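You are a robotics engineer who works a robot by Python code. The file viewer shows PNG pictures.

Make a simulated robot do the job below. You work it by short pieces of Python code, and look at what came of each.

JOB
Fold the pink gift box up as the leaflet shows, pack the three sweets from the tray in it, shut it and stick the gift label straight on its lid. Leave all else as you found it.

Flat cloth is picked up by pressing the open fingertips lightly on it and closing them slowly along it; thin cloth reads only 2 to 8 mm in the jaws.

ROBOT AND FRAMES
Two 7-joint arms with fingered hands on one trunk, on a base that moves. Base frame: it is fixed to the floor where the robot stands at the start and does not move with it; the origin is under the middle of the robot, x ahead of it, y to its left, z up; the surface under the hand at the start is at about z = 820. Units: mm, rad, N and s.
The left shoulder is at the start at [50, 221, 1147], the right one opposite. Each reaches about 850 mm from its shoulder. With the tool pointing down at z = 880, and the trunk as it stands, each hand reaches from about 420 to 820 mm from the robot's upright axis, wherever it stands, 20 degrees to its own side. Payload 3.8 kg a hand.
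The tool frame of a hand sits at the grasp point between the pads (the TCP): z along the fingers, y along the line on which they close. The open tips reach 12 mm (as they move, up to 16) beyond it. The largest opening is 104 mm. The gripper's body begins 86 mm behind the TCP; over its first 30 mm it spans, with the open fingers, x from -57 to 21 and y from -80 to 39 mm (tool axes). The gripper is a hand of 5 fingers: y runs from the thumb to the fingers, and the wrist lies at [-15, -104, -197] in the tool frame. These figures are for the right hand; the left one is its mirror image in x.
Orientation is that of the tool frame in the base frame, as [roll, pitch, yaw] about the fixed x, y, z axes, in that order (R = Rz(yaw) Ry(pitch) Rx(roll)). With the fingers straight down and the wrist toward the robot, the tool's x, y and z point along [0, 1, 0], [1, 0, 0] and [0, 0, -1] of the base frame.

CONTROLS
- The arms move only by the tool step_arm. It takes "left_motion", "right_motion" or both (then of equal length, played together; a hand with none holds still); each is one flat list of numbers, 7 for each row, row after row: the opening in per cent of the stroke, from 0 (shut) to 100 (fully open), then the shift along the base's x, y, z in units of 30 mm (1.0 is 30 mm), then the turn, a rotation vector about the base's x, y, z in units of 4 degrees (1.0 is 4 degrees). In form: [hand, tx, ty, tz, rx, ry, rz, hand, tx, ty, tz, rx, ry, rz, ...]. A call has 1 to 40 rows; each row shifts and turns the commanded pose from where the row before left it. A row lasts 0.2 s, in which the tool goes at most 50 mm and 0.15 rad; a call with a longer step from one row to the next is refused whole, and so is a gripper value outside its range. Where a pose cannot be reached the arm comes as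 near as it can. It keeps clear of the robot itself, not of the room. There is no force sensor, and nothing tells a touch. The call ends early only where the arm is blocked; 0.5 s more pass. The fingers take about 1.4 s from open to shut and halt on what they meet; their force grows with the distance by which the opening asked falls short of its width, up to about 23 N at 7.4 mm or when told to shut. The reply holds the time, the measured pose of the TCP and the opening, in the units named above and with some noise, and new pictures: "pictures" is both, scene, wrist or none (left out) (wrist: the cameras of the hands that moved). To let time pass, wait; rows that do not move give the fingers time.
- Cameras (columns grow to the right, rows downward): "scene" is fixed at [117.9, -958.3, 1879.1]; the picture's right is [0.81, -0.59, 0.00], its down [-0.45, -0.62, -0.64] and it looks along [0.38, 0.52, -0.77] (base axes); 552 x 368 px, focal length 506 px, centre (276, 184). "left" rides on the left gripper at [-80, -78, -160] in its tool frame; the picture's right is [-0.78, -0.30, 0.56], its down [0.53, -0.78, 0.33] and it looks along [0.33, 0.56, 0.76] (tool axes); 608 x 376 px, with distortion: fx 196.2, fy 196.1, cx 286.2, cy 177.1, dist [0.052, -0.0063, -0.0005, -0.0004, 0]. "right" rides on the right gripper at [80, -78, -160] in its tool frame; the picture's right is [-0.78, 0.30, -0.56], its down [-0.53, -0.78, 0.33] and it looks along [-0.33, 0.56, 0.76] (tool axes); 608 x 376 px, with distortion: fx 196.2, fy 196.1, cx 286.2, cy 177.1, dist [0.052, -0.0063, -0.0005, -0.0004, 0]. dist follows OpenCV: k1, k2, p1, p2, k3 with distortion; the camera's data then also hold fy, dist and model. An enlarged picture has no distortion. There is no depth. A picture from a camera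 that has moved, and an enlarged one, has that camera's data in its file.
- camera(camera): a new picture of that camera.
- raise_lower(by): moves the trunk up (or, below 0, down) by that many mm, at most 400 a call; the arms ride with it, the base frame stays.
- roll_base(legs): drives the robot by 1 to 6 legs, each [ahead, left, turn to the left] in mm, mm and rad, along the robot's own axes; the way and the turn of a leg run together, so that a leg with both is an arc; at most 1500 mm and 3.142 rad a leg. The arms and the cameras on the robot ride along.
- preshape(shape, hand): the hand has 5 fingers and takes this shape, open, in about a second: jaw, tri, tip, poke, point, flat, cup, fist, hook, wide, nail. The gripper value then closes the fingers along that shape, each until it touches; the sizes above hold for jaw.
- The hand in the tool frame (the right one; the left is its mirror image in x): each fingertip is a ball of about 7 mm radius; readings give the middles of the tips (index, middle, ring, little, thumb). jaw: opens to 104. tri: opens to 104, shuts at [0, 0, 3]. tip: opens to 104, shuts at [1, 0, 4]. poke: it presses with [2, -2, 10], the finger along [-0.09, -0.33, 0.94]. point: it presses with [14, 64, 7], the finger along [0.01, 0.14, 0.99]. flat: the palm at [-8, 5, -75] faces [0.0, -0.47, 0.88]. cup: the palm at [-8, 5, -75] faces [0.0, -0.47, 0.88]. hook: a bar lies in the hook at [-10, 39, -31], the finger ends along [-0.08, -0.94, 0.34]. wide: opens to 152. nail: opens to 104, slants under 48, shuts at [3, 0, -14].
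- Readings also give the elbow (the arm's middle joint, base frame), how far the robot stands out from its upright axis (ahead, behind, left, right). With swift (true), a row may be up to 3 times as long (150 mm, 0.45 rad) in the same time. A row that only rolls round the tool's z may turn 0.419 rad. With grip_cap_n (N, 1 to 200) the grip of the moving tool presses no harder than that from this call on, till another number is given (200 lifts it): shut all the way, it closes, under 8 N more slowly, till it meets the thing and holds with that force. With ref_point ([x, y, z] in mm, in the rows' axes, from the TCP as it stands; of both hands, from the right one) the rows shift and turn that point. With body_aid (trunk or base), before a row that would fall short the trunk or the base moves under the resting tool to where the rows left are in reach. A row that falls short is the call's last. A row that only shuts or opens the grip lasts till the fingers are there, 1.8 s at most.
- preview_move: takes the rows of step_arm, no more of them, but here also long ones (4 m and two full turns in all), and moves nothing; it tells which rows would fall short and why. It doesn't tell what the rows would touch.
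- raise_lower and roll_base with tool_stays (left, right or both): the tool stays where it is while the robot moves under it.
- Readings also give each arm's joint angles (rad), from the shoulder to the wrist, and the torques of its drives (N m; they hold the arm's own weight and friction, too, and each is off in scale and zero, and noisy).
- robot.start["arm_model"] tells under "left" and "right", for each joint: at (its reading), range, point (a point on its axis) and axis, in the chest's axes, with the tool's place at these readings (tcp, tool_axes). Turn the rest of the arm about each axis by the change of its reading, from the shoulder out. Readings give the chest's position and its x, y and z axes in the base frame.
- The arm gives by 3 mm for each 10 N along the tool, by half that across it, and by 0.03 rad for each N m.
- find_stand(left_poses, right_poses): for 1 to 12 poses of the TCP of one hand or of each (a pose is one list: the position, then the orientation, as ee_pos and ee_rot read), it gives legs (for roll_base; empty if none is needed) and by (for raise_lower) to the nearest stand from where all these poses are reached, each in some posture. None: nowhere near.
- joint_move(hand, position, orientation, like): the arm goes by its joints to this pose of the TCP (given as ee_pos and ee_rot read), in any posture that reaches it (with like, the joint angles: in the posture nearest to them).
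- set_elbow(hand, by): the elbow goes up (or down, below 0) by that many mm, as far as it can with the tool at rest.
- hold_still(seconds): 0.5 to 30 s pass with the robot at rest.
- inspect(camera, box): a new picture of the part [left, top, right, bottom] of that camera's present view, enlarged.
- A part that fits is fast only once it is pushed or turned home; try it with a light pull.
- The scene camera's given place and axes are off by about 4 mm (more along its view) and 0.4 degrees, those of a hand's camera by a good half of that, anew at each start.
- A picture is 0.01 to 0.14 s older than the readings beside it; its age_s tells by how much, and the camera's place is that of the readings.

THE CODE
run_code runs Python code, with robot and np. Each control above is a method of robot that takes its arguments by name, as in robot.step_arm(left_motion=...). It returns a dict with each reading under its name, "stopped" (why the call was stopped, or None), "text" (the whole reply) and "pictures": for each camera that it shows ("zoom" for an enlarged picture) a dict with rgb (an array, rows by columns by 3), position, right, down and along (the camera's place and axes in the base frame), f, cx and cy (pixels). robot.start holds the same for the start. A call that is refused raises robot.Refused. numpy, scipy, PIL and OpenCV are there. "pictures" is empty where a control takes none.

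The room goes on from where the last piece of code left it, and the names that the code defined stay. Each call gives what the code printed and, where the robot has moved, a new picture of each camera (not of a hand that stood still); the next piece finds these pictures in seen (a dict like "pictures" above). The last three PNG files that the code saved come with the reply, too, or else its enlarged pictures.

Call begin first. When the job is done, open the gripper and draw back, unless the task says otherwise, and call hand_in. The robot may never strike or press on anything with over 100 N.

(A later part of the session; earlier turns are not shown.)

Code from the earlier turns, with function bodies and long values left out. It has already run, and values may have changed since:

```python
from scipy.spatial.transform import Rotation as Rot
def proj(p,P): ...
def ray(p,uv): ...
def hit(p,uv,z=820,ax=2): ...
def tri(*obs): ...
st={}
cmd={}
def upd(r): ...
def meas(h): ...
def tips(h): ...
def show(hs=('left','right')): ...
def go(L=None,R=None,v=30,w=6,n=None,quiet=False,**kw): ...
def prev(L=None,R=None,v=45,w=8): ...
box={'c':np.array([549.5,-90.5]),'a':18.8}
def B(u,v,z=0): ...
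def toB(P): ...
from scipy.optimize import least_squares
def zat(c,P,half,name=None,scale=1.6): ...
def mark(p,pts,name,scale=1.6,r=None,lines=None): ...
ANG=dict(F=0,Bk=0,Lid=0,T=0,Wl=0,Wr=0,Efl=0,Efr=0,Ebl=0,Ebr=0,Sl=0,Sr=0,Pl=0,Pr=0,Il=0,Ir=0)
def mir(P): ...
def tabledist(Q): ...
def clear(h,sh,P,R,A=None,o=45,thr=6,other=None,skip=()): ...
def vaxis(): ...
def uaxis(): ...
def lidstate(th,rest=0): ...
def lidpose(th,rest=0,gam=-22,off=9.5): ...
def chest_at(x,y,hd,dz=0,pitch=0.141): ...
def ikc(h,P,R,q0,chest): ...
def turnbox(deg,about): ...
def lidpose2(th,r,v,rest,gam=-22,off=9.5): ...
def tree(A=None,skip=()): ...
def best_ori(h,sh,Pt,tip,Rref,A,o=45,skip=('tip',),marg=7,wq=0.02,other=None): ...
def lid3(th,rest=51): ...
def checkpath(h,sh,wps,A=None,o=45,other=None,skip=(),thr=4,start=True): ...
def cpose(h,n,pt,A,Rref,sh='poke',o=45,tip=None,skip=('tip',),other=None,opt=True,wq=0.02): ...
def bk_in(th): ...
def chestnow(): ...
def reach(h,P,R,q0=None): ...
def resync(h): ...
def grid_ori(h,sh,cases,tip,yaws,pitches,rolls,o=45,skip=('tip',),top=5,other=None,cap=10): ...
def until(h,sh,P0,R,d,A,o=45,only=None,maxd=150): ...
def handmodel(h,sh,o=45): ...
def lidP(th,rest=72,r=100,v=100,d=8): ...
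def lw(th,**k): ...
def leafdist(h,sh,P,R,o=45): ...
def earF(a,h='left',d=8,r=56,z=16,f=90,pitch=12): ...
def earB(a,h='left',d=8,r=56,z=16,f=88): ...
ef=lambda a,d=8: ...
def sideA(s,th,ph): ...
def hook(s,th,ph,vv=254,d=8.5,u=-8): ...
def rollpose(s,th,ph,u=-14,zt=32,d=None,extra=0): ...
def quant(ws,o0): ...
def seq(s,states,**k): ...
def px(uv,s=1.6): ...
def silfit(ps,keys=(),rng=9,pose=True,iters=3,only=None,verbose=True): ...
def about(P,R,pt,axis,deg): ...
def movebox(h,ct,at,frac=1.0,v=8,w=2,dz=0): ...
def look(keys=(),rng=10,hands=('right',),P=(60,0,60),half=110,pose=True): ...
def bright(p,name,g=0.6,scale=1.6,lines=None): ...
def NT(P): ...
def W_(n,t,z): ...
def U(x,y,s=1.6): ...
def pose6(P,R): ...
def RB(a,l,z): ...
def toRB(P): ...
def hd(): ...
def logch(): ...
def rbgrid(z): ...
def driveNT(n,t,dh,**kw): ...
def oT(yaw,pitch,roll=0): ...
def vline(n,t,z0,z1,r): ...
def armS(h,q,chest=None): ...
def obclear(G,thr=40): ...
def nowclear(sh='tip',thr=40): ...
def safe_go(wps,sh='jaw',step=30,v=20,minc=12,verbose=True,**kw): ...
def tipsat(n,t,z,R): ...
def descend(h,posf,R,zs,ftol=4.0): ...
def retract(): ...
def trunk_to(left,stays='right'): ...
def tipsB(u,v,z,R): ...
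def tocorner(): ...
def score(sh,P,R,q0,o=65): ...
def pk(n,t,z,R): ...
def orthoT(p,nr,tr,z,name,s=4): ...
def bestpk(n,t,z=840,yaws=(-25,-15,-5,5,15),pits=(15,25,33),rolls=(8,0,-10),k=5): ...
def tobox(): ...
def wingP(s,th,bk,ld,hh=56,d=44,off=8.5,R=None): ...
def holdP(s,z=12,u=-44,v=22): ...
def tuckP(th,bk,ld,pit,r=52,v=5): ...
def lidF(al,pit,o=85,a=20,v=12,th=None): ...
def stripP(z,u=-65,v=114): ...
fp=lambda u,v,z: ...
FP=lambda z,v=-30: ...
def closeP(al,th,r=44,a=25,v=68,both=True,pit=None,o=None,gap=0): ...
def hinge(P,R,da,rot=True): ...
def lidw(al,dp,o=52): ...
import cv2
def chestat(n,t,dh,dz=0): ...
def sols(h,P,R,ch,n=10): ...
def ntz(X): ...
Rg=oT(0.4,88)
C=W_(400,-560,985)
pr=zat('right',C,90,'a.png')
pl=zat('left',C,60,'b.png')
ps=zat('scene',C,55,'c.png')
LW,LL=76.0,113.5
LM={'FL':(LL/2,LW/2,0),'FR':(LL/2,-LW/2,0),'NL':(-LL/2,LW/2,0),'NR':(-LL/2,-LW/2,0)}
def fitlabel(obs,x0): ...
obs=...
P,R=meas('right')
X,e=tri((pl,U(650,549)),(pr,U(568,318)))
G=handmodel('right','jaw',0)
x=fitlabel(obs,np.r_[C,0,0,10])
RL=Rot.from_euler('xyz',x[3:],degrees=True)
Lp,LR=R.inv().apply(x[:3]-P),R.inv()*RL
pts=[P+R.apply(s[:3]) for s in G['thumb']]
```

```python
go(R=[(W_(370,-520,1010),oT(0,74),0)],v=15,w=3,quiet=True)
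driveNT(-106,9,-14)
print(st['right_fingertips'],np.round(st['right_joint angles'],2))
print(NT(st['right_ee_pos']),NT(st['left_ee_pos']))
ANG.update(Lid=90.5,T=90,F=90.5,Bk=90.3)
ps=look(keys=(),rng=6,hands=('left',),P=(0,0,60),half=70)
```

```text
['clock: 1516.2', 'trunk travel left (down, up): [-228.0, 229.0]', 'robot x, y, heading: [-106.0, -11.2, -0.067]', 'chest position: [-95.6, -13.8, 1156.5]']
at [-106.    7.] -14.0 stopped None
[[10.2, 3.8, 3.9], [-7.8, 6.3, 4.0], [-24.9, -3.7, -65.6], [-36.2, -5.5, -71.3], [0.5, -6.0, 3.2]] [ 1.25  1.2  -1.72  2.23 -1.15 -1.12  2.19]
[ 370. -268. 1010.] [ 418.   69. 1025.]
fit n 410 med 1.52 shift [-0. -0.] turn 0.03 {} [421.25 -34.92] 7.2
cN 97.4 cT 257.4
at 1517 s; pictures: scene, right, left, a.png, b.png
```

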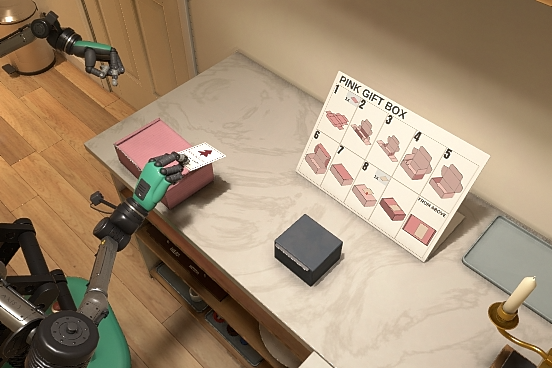

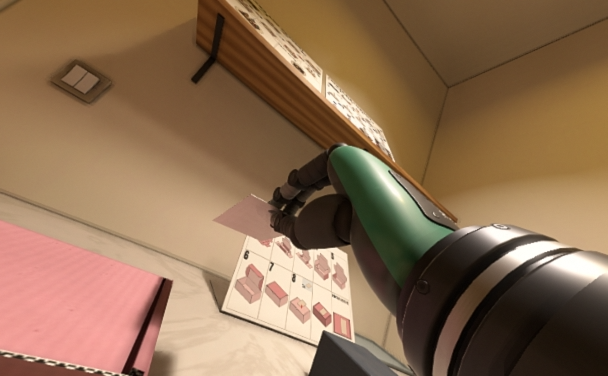

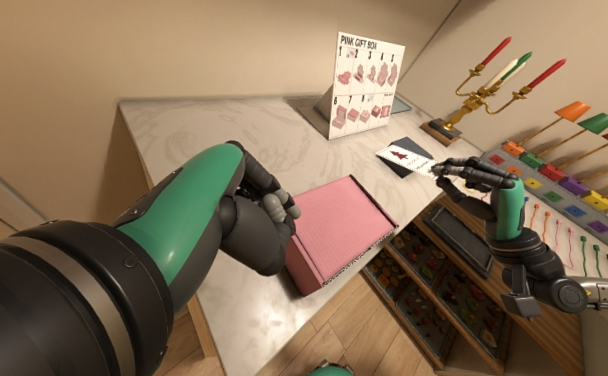

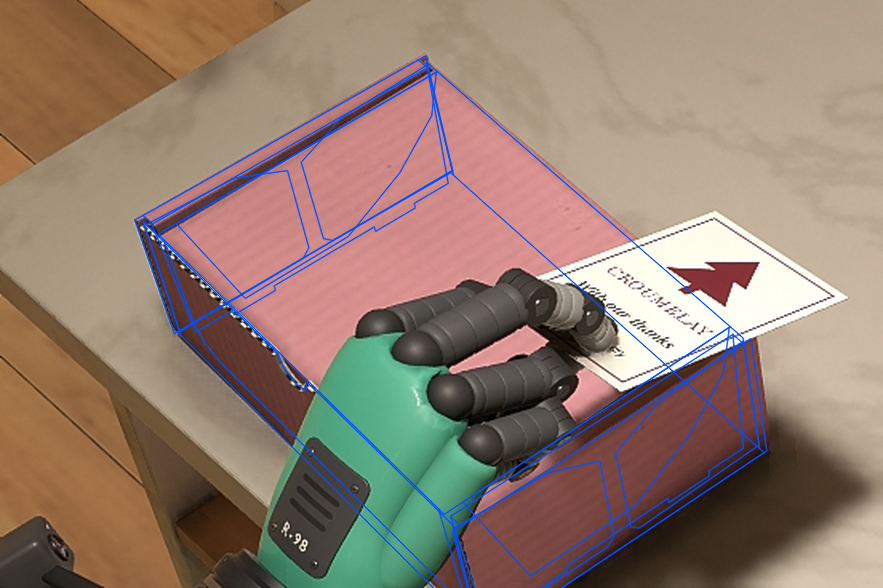

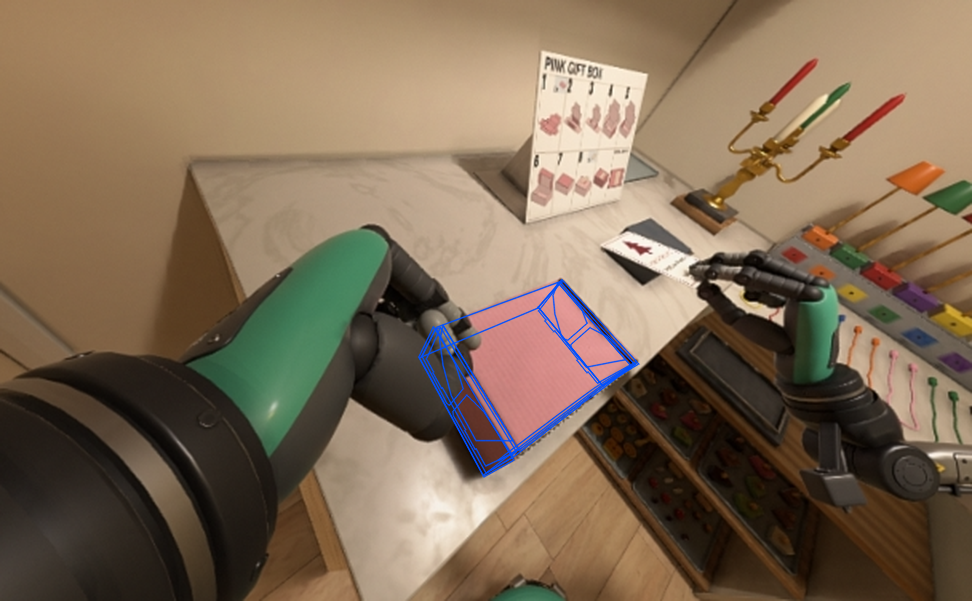

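```python
box['a']=7.8; box['c']=np.array([421.8,-34.0])
def labpose(h,tilt=18,du=0,dv=0,dyaw=0,roll=0):
    RL=Rot.from_euler('xyz',[roll,tilt,box['a']+dyaw],degrees=True)
    far=B(56.75+du,-20.9+dv,74+h); c=far-RL.apply([LL/2,0,0])
    R=RL*LR.inv(); return c-R.apply(Lp),R,0
w1=labpose(70); w2=labpose(20)
prev(R=[w1,w2,labpose(0)])
print(clear('right','jaw',*labpose(0)[:2],o=0,thr=15))
go(R=[w1,w2],v=15,w=3)
print(np.round(st['right_joint angles'],2),st['right_fingertips'])
C=B(0,-21,100)
pr=zat('right',C,130,'a.png')
pl=zat('left',B(0,0,80),85,'b.png')
ps=zat('scene',B(0,0,70),58,'c.png')
```

```text
every row is in reach
right fingertips at the last pose, as now bent (base frame): [[386.0, -51.0, 929.0], [389.0, -69.0, 930.0], [321.0, -94.0, 939.0], [317.0, -106.0, 939.0], [383.0, -60.0, 919.0]]
['thumb:F 12', 'ttip:F 14']
right pos [382.4 -60.8 947.6] err [-0.34  0.85  0.91] rot err [ 0.18  0.14 -0.07] w 0.0
[ 1.06  0.66 -1.76  2.06 -1.13 -1.49  1.92] [[10.2, 3.8, 3.9], [-7.8, 6.3, 4.0], [-24.9, -3.7, -65.6], [-36.2, -5.5, -71.3], [0.5, -6.0, 3.2]]
at 1520 s; pictures: scene, right, a.png, b.png, c.png
```

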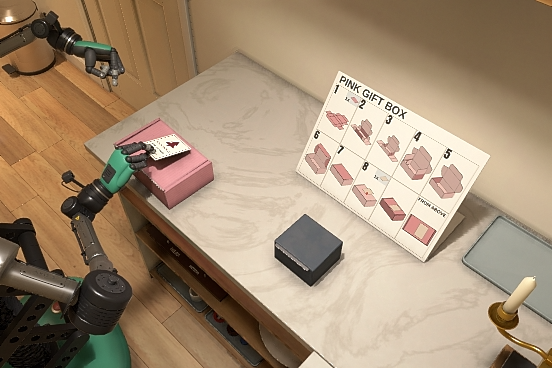

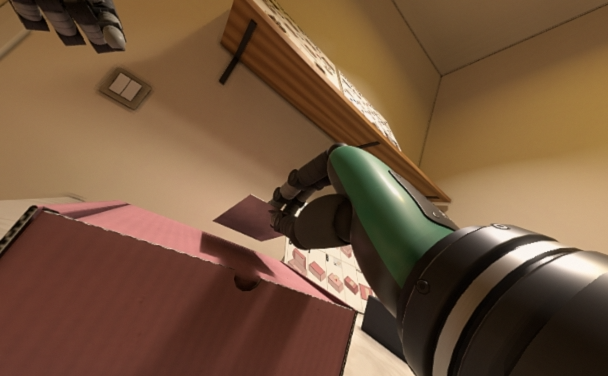

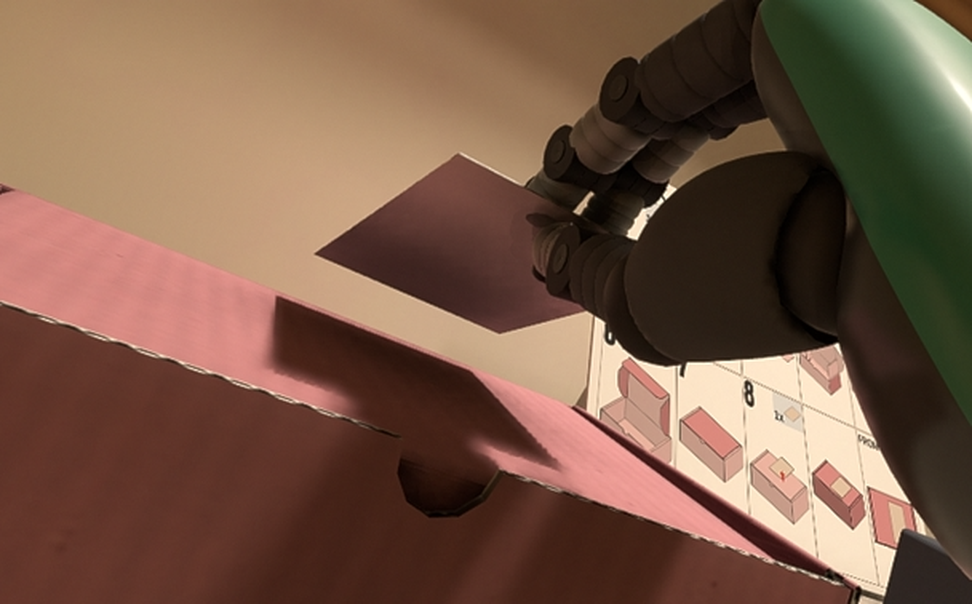

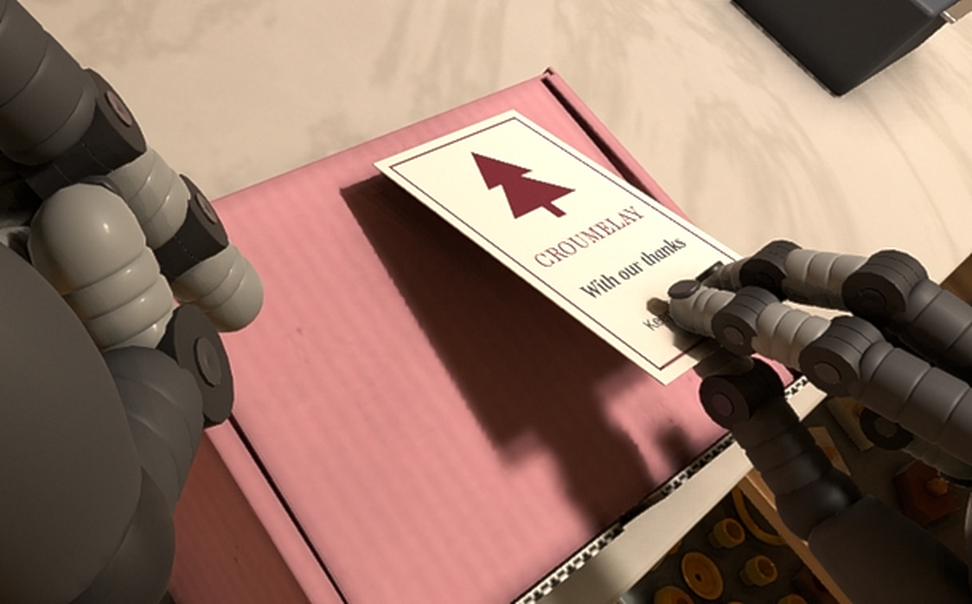

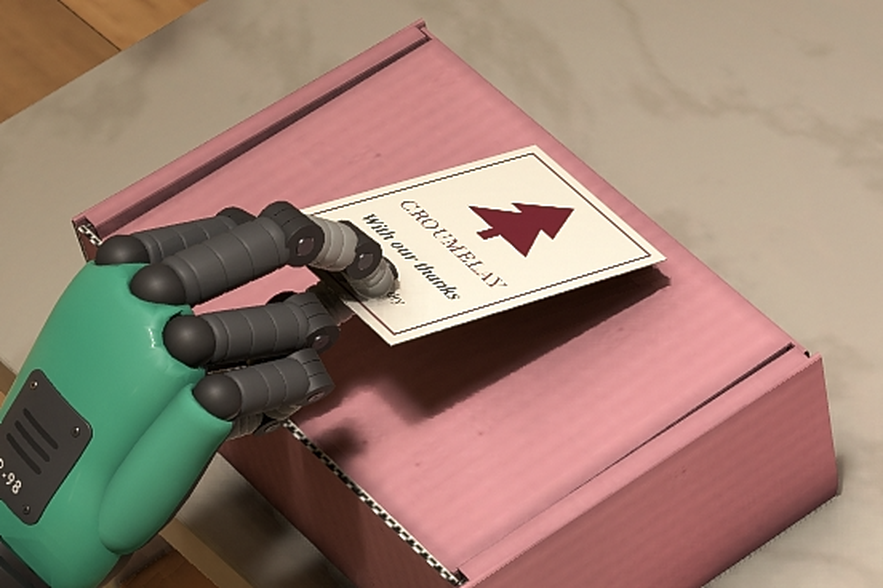

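```python
Q=np.array([hit(ps,U(*q),892.5) for q in [(420,19),(821,355),(466,587),(73,219)]])
print(np.round(Q,1)); print(np.round([toB(q) for q in Q],1))
def boxfrom(Q):
    M=np.array([[75,117.5],[75,-117.5],[-75,-117.5],[-75,117.5]]); c=Q[:,:2].mean(0); D=Q[:,:2]-c
    return c,np.degrees(np.arctan2((M[:,0]*D[:,1]-M[:,1]*D[:,0]).sum(),(M*D).sum()))
print(boxfrom(Q))
print('BR top tri',np.round(toB(tri((ps,U(821,355)),(pl,U(553,68)))[0]),1),tri((ps,U(821,355)),(pl,U(553,68)))[1], np.round(toB(hit(pl,U(553,68),892.5)),1))
print('left back edge',np.round([toB(hit(pl,U(*q),892.3)) for q in [(215,203),(400,131),(541,76)]],1))
print('left strip inner',np.round([toB(hit(pl,U(*q),892.5)) for q in [(230,418),(343,603)]],1))
obs=[(ps,'FL',U(537,145)),(ps,'FR',U(667,259)),(ps,'NR',U(393,345)),
     (pl,'FL',U(373,164)),(pl,'FR',U(513,109)),(pl,'NL',U(665,385)),
     (pr,'FL',U(314,254)),(pr,'FR',U(500,333)),(pr,'NL',U(459,153))]
def labrep(x):
    RL=Rot.from_euler('xyz',x[3:],degrees=True)
    print({k:np.round(toB(x[:3]+RL.apply(v)),1).tolist() for k,v in LM.items()},'roll,tilt,yaw',np.round(x[3:]-[0,0,box['a']],1))
for sub in (obs,obs[:6],obs[3:],obs[:3]+obs[6:]):
    labrep(fitlabel(sub,np.r_[C,0,18,8]))
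```

```text
[[ 480.7   90.2  892.5]
 [ 513.5 -140.5  892.5]
 [ 366.  -159.9  892.5]
 [ 332.7   69.8  892.5]]
[[  75.2  115.    74.5]
 [  76.4 -117.9   74.5]
 [ -72.3 -117.1   74.5]
 [ -74.2  114.9   74.5]]
(array([423.24, -35.08]), np.float64(8.027909360491723))
BR top tri [  74.5 -119.1   75.6] [1.3, 1.3] [  73.6 -119.8   74.5]
left back edge [[  71.7   66.3   74.3]
 [  71.9  -23.6   74.3]
 [  72.2 -110.2   74.3]]
left strip inner [[  7.7 105.5  74.5]
 [-48.7 106.6  74.5]]
res [1.9 1.1 1.5 1.7 1.7 1.2 1.7 2.3 2. ]
{'FL': [57.5, 17.4, 92.6], 'FR': [57.4, -58.6, 91.9], 'NL': [-49.7, 17.2, 129.9], 'NR': [-49.8, -58.8, 129.2]} roll,tilt,yaw [ 0.6 19.2  0.1]
res [1.1 0.3 0.8 0.5 0.9 0.7]
{'FL': [57.0, 15.5, 92.1], 'FR': [57.1, -60.5, 92.1], 'NL': [-50.2, 15.4, 129.4], 'NR': [-50.1, -60.6, 129.4]} roll,tilt,yaw [ 0.  19.2  0. ]
res [1.5 1.1 1.  0.8 1.6 1.2]
{'FL': [56.2, 18.9, 93.6], 'FR': [56.0, -57.1, 93.0], 'NL': [-51.1, 18.9, 130.8], 'NR': [-51.2, -57.1, 130.2]} roll,tilt,yaw [ 0.4 19.1  0. ]
res [1.8 1.  1.1 1.  1.8 1.1]
{'FL': [59.1, 18.0, 92.2], 'FR': [58.7, -58.0, 90.8], 'NL': [-48.0, 17.9, 129.5], 'NR': [-48.4, -58.1, 128.2]} roll,tilt,yaw [ 1.1 19.2  0. ]
at 1520 s; pictures: none, as the robot has not moved
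```

```python
go(R=[labpose(5,dyaw=0.2,dv=-0.2)],v=6,w=2)
pr=zat('right',B(40,-21,78),70,'a.png')
pl=zat('left',B(30,-21,76),50,'b.png')
ps=zat('scene',B(0,0,70),58,'c.png')
```

```text
right pos [382.3 -62.1 930.6] err [-0.52  0.09 -1.09] rot err [ 0.12  0.13 -0.15] w 0.0
at 1521 s; pictures: scene, right, a.png, b.png, c.png
```

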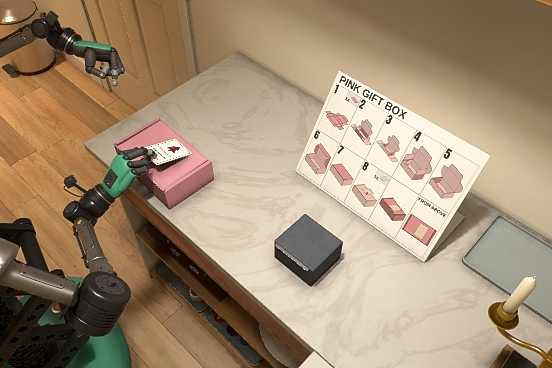

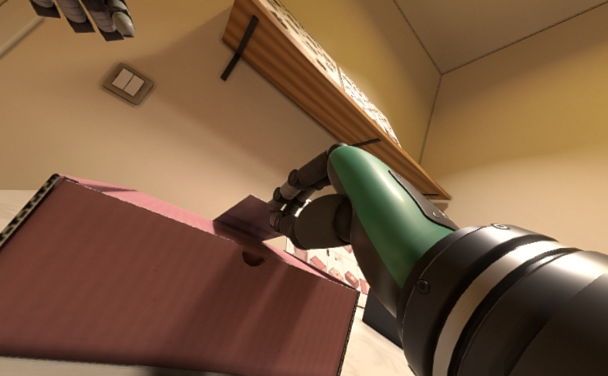

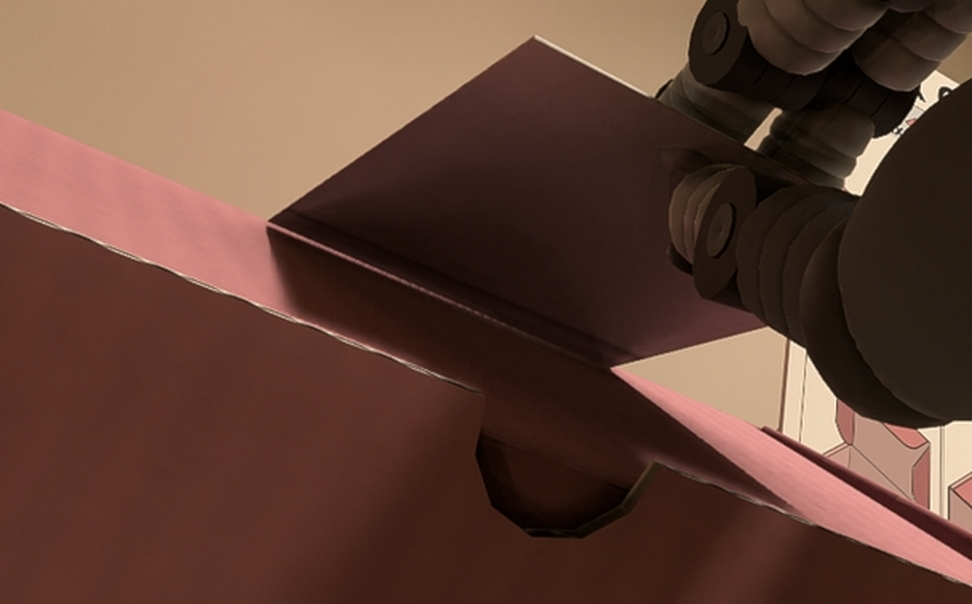

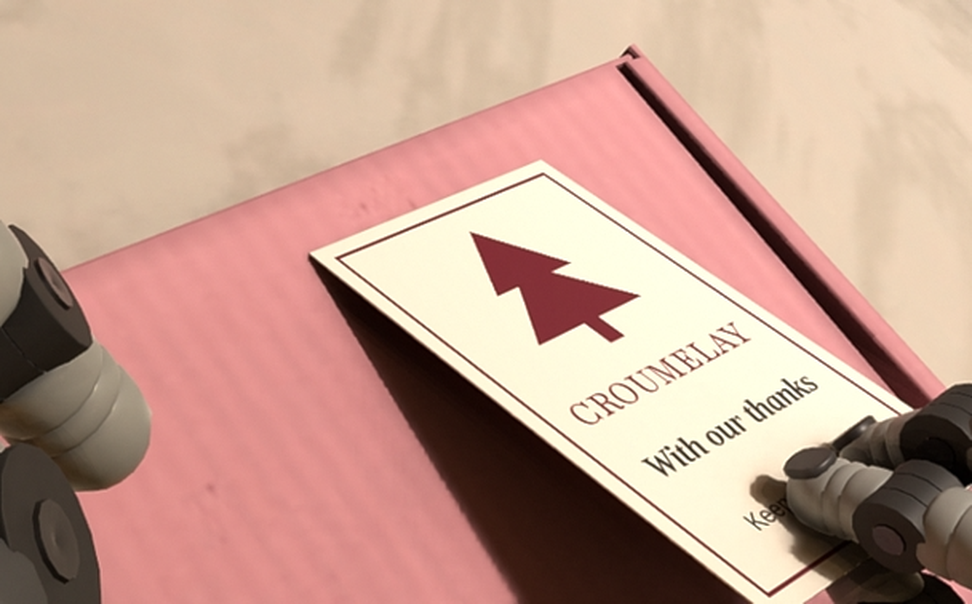

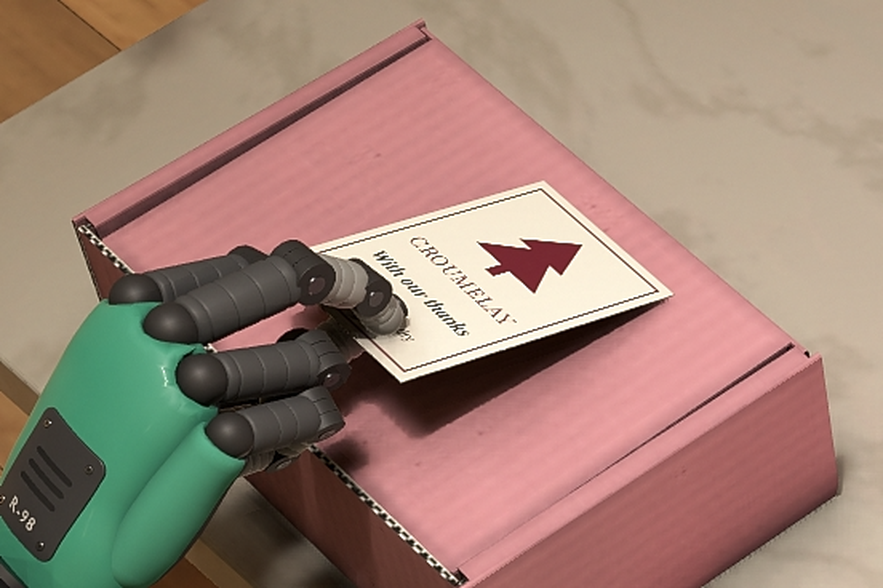

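```python
def lidmap(q,corners=[(420,19),(821,355),(466,587),(73,219)],z=892.5):
    Q=np.array([hit(ps,U(*c),892.5) for c in corners]); c,a=boxfrom(Q); a=np.radians(a)
    X=np.array([hit(ps,U(*k),z) for k in q])[:,:2]-c
    return np.round(X@np.array([[np.cos(a),-np.sin(a)],[np.sin(a),np.cos(a)]]),1)
print(lidmap([(544,181),(674,295)]))
go(R=[labpose(4.3,tilt=15,dyaw=0.2,dv=-0.2,du=0.5)],v=4,w=1.5)
Pc,Rc=cmd['right'][0].copy(),cmd['right'][1]
TH0=Pc+Rc.apply([0.3,-6.2,3.1]); print('thumb',np.round(toB(TH0),1))
def thumbw(T,dp,o):
    R=Rot.from_rotvec(np.r_[vaxis()[:2],0]*np.radians(dp))*Rc
    return T-R.apply([0.3,-(6.6+0.53*o),2.8]),R,o
go(R=[thumbw(TH0,0,4),thumbw(TH0,0,8)],n=1,quiet=True)
upd(robot.hold_still(seconds=0.5))
print(st['right_fingertips'],np.round(toB(tips('right')[4]),1))
pr=zat('right',B(20,-21,85),80,'a.png')
pl=zat('left',B(0,-21,85),60,'b.png')
ps=zat('scene',B(0,0,70),58,'c.png')
```

```text
[[ 56.7  16.4]
 [ 55.7 -59.7]]
right pos [379.6 -63.4 925.5] err [-2.05 -1.04 -0.25] rot err [ 0.05  0.04 -0.08] w 0.0
thumb [-42.  -21.9 101. ]
[[9.1, 11.1, 4.2], [-7.7, 11.3, 4.0], [-24.7, -5.7, -57.8], [-36.1, -8.7, -63.7], [0.4, -12.2, 2.9]] [-42.3 -21.4  99.5]
at 1523 s; pictures: scene, right, a.png, b.png, c.png
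```

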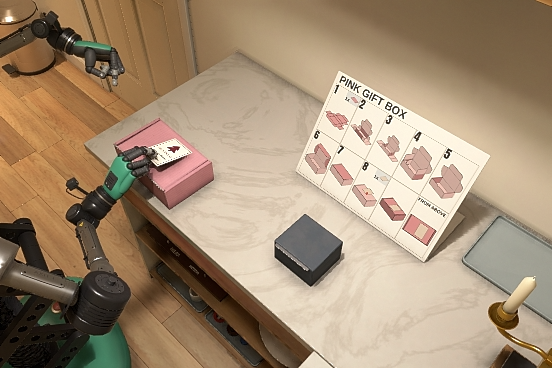

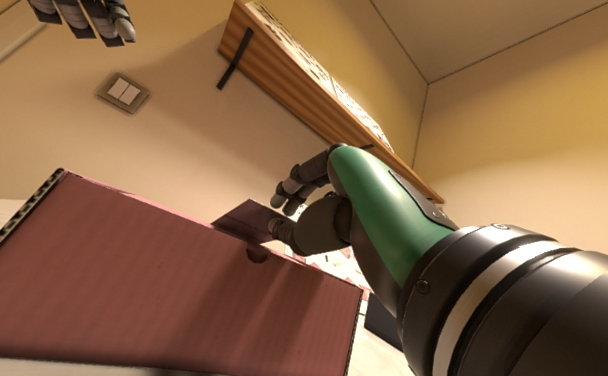

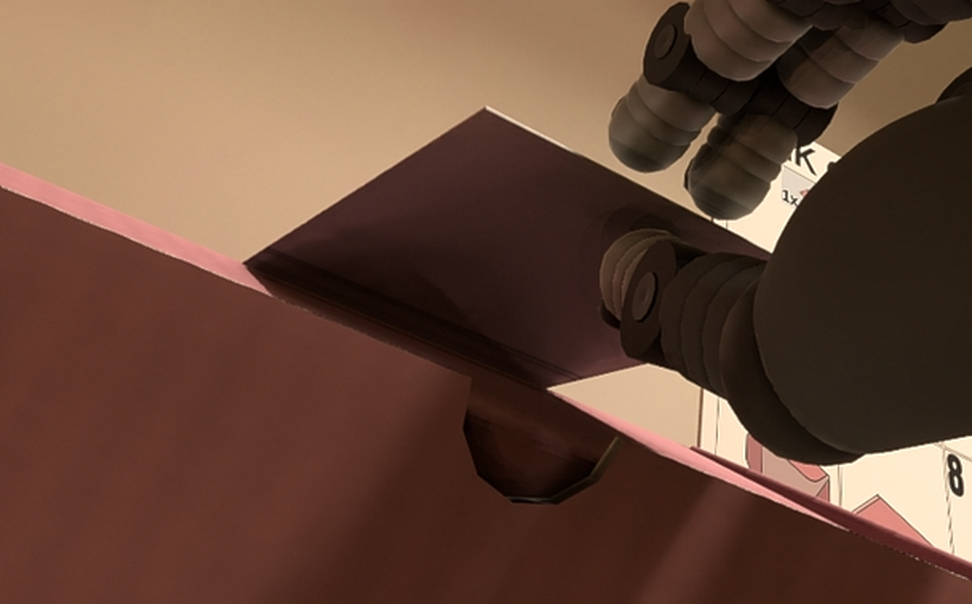

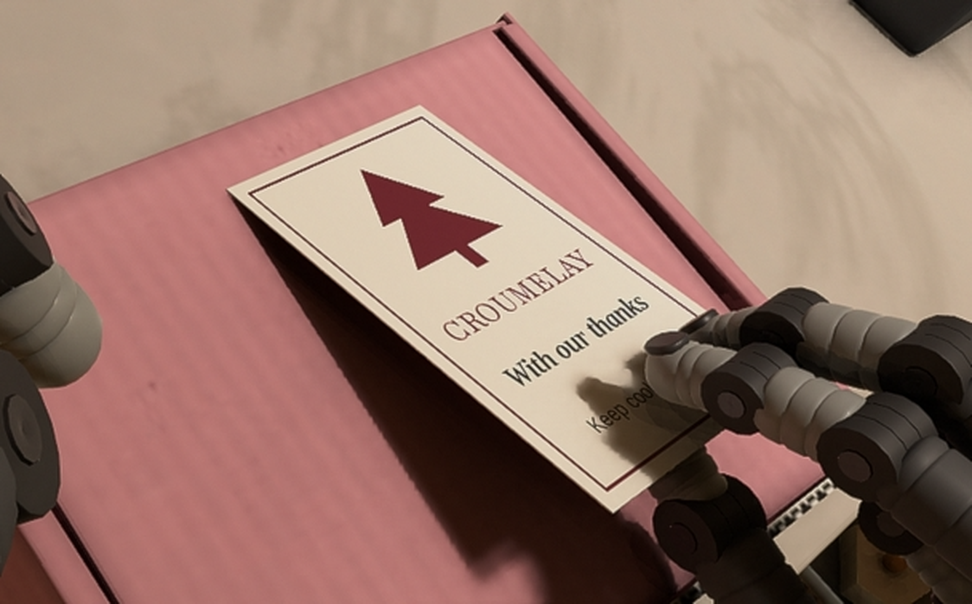

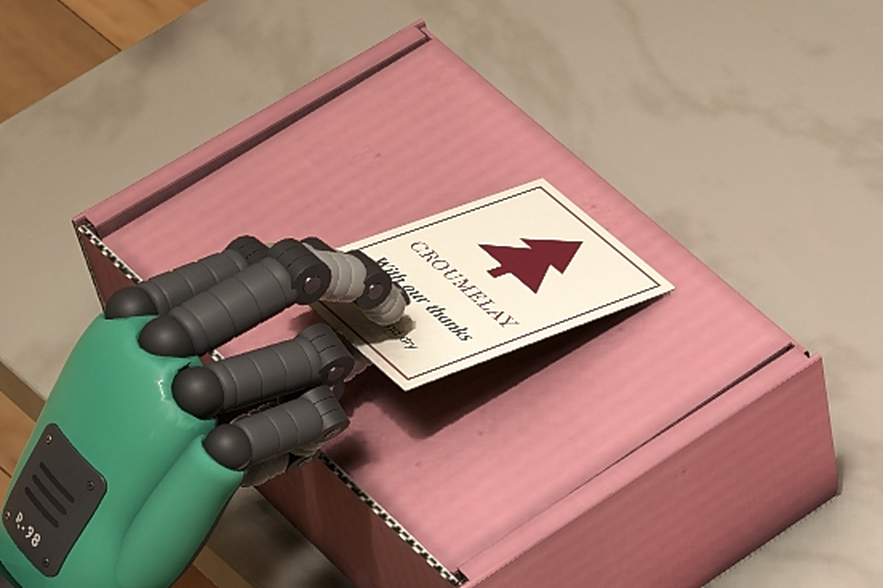

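```python
print(lidmap([(543,178),(675,291)]))
t0=toB(TH0)
WT=[thumbw(B(t0[0]-du,t0[1],z),dp,o) for du,z,dp,o in [(0.5,100.5,4,12),(1.2,99,8,16),(2.2,96.5,12,20),(3.4,93,16,24),(4.6,89,19,24)]]
for w in WT: print(clear('right','jaw',w[0]-[0,0,3],w[1],o=w[2],thr=10))
for w in WT: go(R=[w],v=3,w=2,quiet=True)
upd(robot.hold_still(seconds=0.5)); show(['right'])
print(st['right_fingertips'],np.round(toB(tips('right')[4]),1))
pr=zat('right',B(0,-21,85),90,'a.png')
pl=zat('left',B(0,-21,85),60,'b.png')
ps=zat('scene',B(0,0,70),58,'c.png')
```

```text
[[ 57.3  17.8]
 [ 57.1 -58.5]]
[]
[]
[]
[]
['thumb:F 7', 'ttip:Lid 6']
right pos [386.5 -62.  924.7] err [-0.18  0.61 -0.05] rot err [ 0.07 -0.26 -0.04] w 23.2
[[8.7, 18.6, 3.4], [-7.9, 18.5, 4.3], [-25.5, -6.3, -54.9], [-35.5, -8.6, -62.3], [0.1, -20.2, 3.1]] [-46.9 -21.4  88. ]
at 1528 s; pictures: scene, right, a.png, b.png, c.png
```

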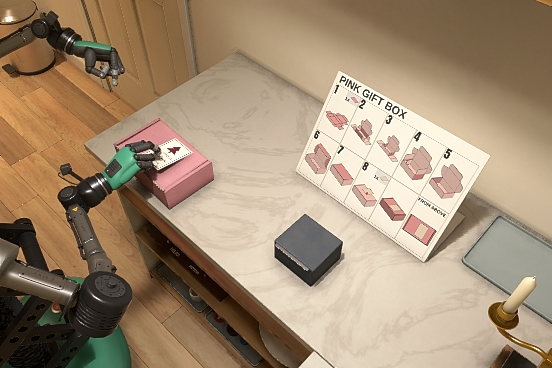

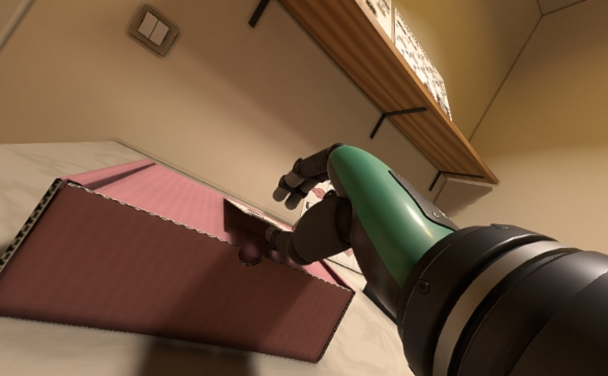

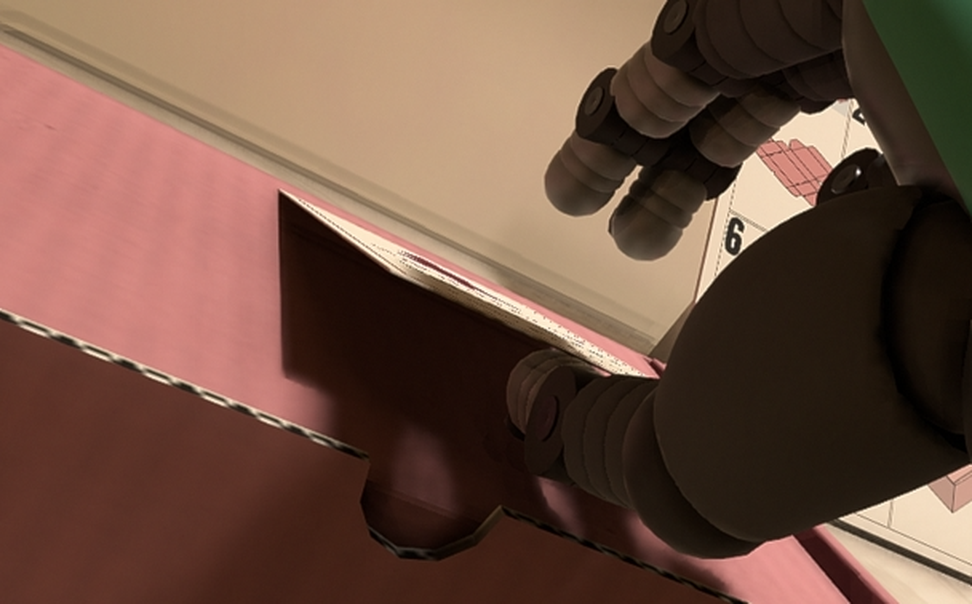

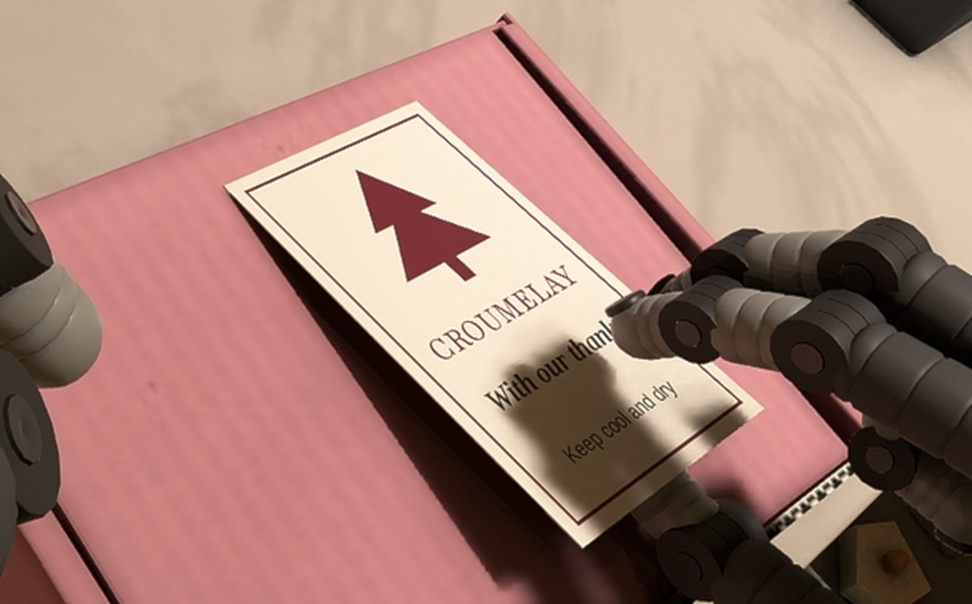

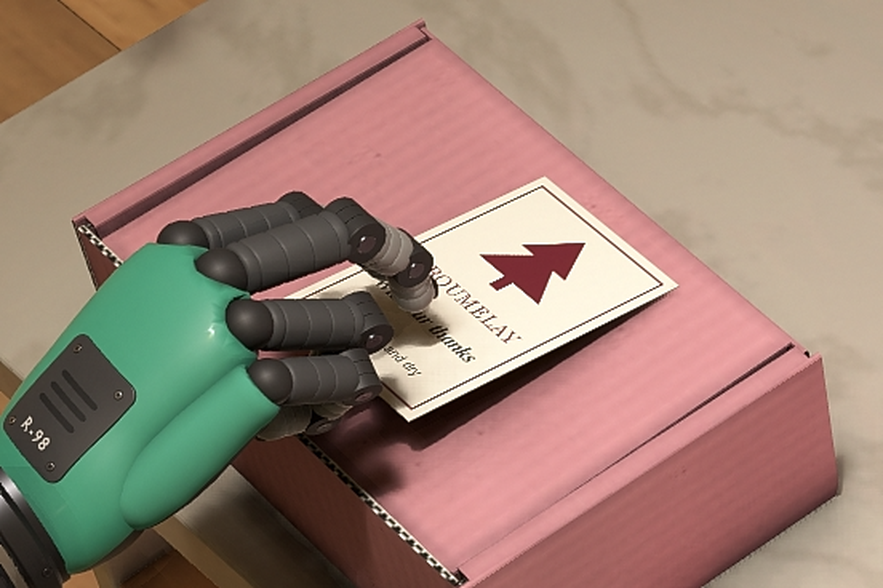

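```python
print(lidmap([(546,176),(679,287)]))
def farcorners():
    global ps
    ps=zat('scene',B(0,0,70),58,'c.png')
    return labquad(ps)
def labquad(p):
    im=p['rgb'].astype(float); m=((im[...,1]>175)&(im[...,1]/im[...,0]>0.93)).astype(np.uint8)
    n,lab,stt,cen=cv2.connectedComponentsWithStats(m); c=proj(p,B(40,-21,78))[0]
    k=max(range(1,n),key=lambda i:stt[i,4]*(np.linalg.norm(cen[i]-c)<90))
    return k,stt[k]
go(R=[thumbw(B(t0[0]-7.6,t0[1],88),19,24)],v=3,quiet=True); upd(robot.hold_still(seconds=0.5))
print(np.round(toB(tips('right')[4]),1))
pl=zat('left',B(0,-21,85),60,'b.png')
ps=zat('scene',B(0,0,70),58,'c.png')
```

```text
[[ 58.7  17.9]
 [ 59.3 -57.9]]
[-49.2 -22.9  86.3]
at 1529 s; pictures: scene, b.png, c.png
```

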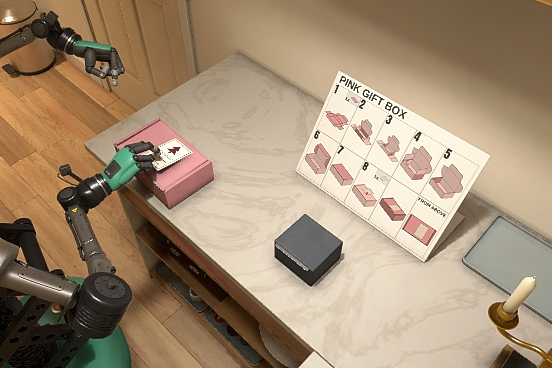

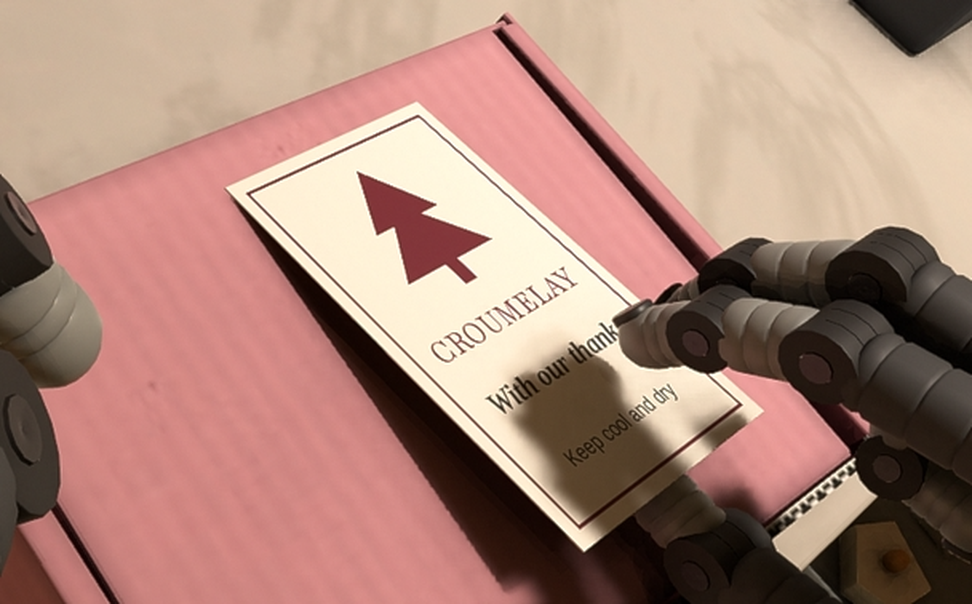

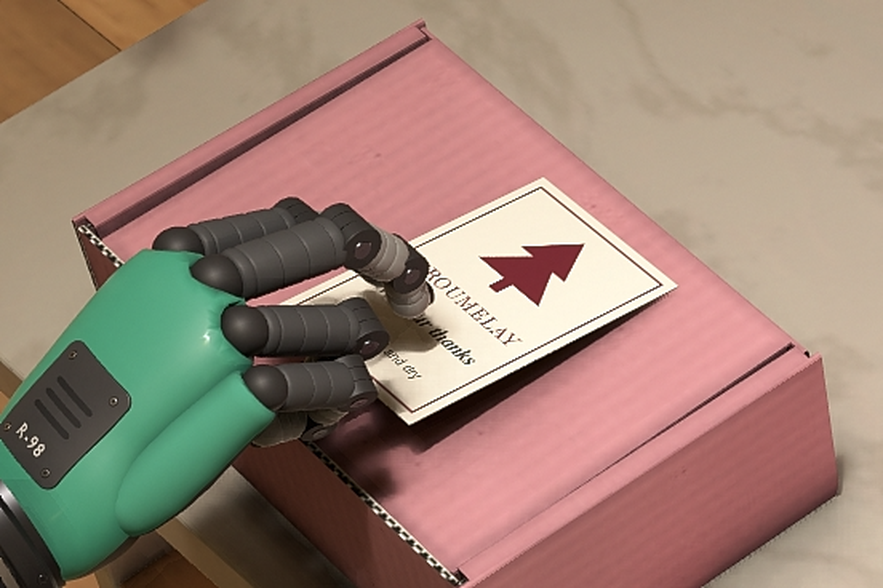

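```python
def labfit(p,zs=(892.5,)):
    # sub-pixel far corners and edge directions from the bright label mask in the scene zoom
    im=p['rgb'].astype(float); g=im[...,1]/np.maximum(im[...,0],1)
    m=((im[...,1]>150)&(g>0.9)).astype(np.uint8)
    return m
print(lidmap([(544,177),(678,287)]))
go(R=[thumbw(B(t0[0]-10.6,t0[1]+1.5,88),19,24)],v=3,quiet=True); upd(robot.hold_still(seconds=0.5))
print(np.round(toB(tips('right')[4]),1))
pl=zat('left',B(0,-21,85),60,'b.png')
ps=zat('scene',B(0,0,70),58,'c.png')
```

```text
[[ 57.9  18. ]
 [ 59.  -57.7]]
[-52.6 -19.8  86.8]
at 1530 s; pictures: scene, right, b.png, c.png
```

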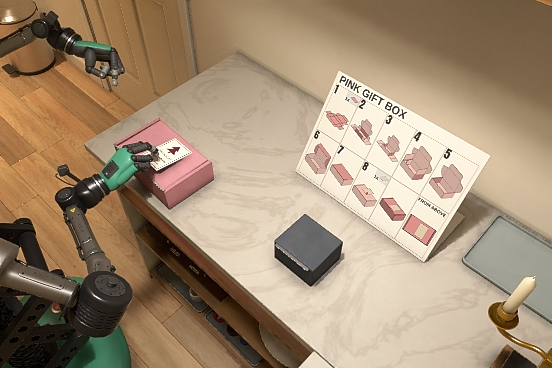

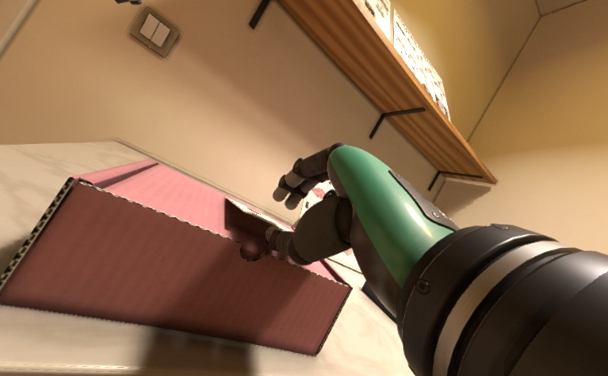

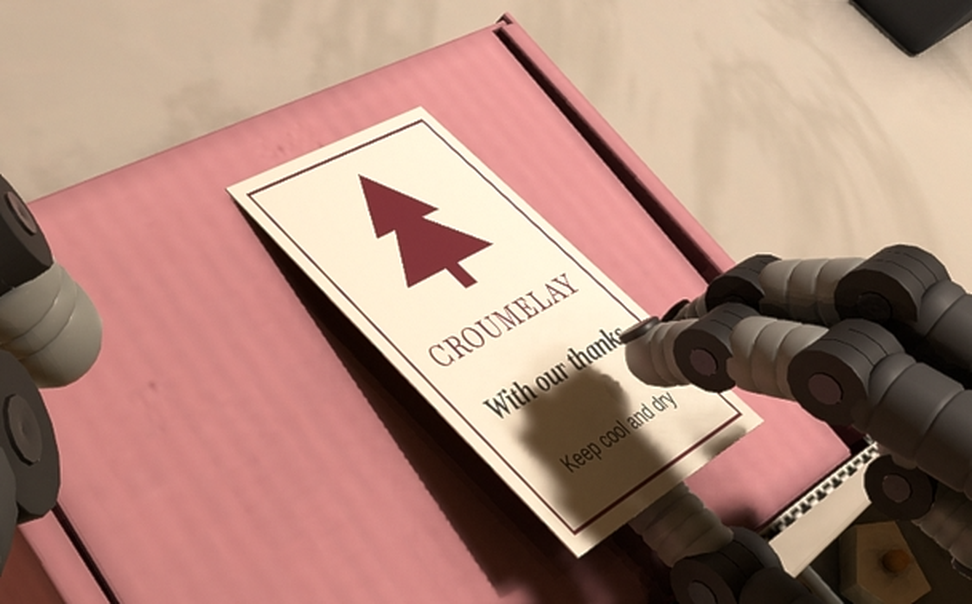

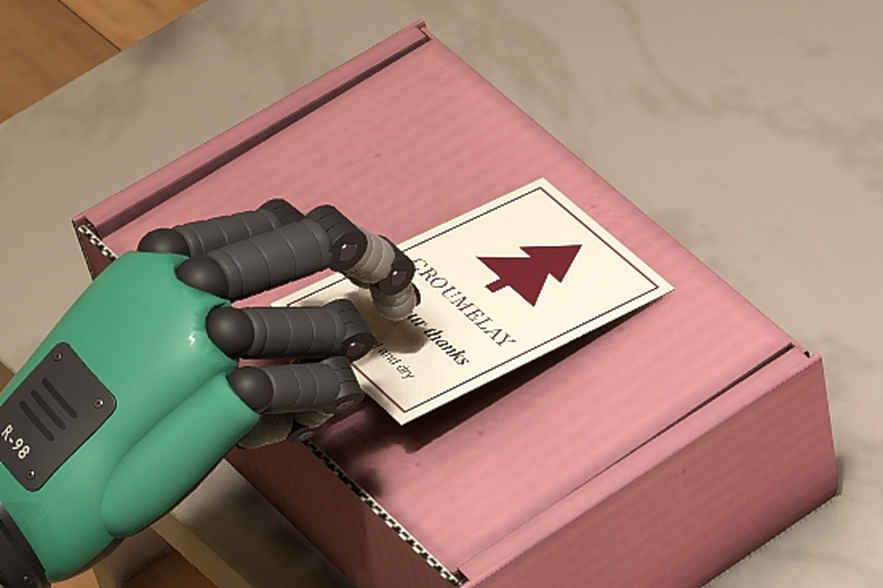

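```python
print(lidmap([(543,178),(675,290)]))
WT=[thumbw(B(t0[0]-du,t0[1]+1.0,88),dp,24) for du,dp in [(13,27),(15.5,36)]]
prev(R=WT)
go(R=WT,v=3,w=2,quiet=True); upd(robot.hold_still(seconds=0.5))
print(np.round(toB(tips('right')[4]),1))
pr=zat('right',B(-20,-21,80),90,'a.png')
pl=zat('left',B(0,-21,85),60,'b.png')
ps=zat('scene',B(0,0,70),58,'c.png')
```

```text
[[ 57.3  17.8]
 [ 57.4 -58.1]]
every row is in reach
right fingertips at the last pose, as now bent (base frame): [[396.0, -53.0, 930.0], [398.0, -70.0, 929.0], [341.0, -92.0, 957.0], [337.0, -104.0, 961.0], [366.0, -63.0, 905.0]]
[-58.8 -20.7  86.7]
at 1533 s; pictures: scene, right, a.png, b.png, c.png
```

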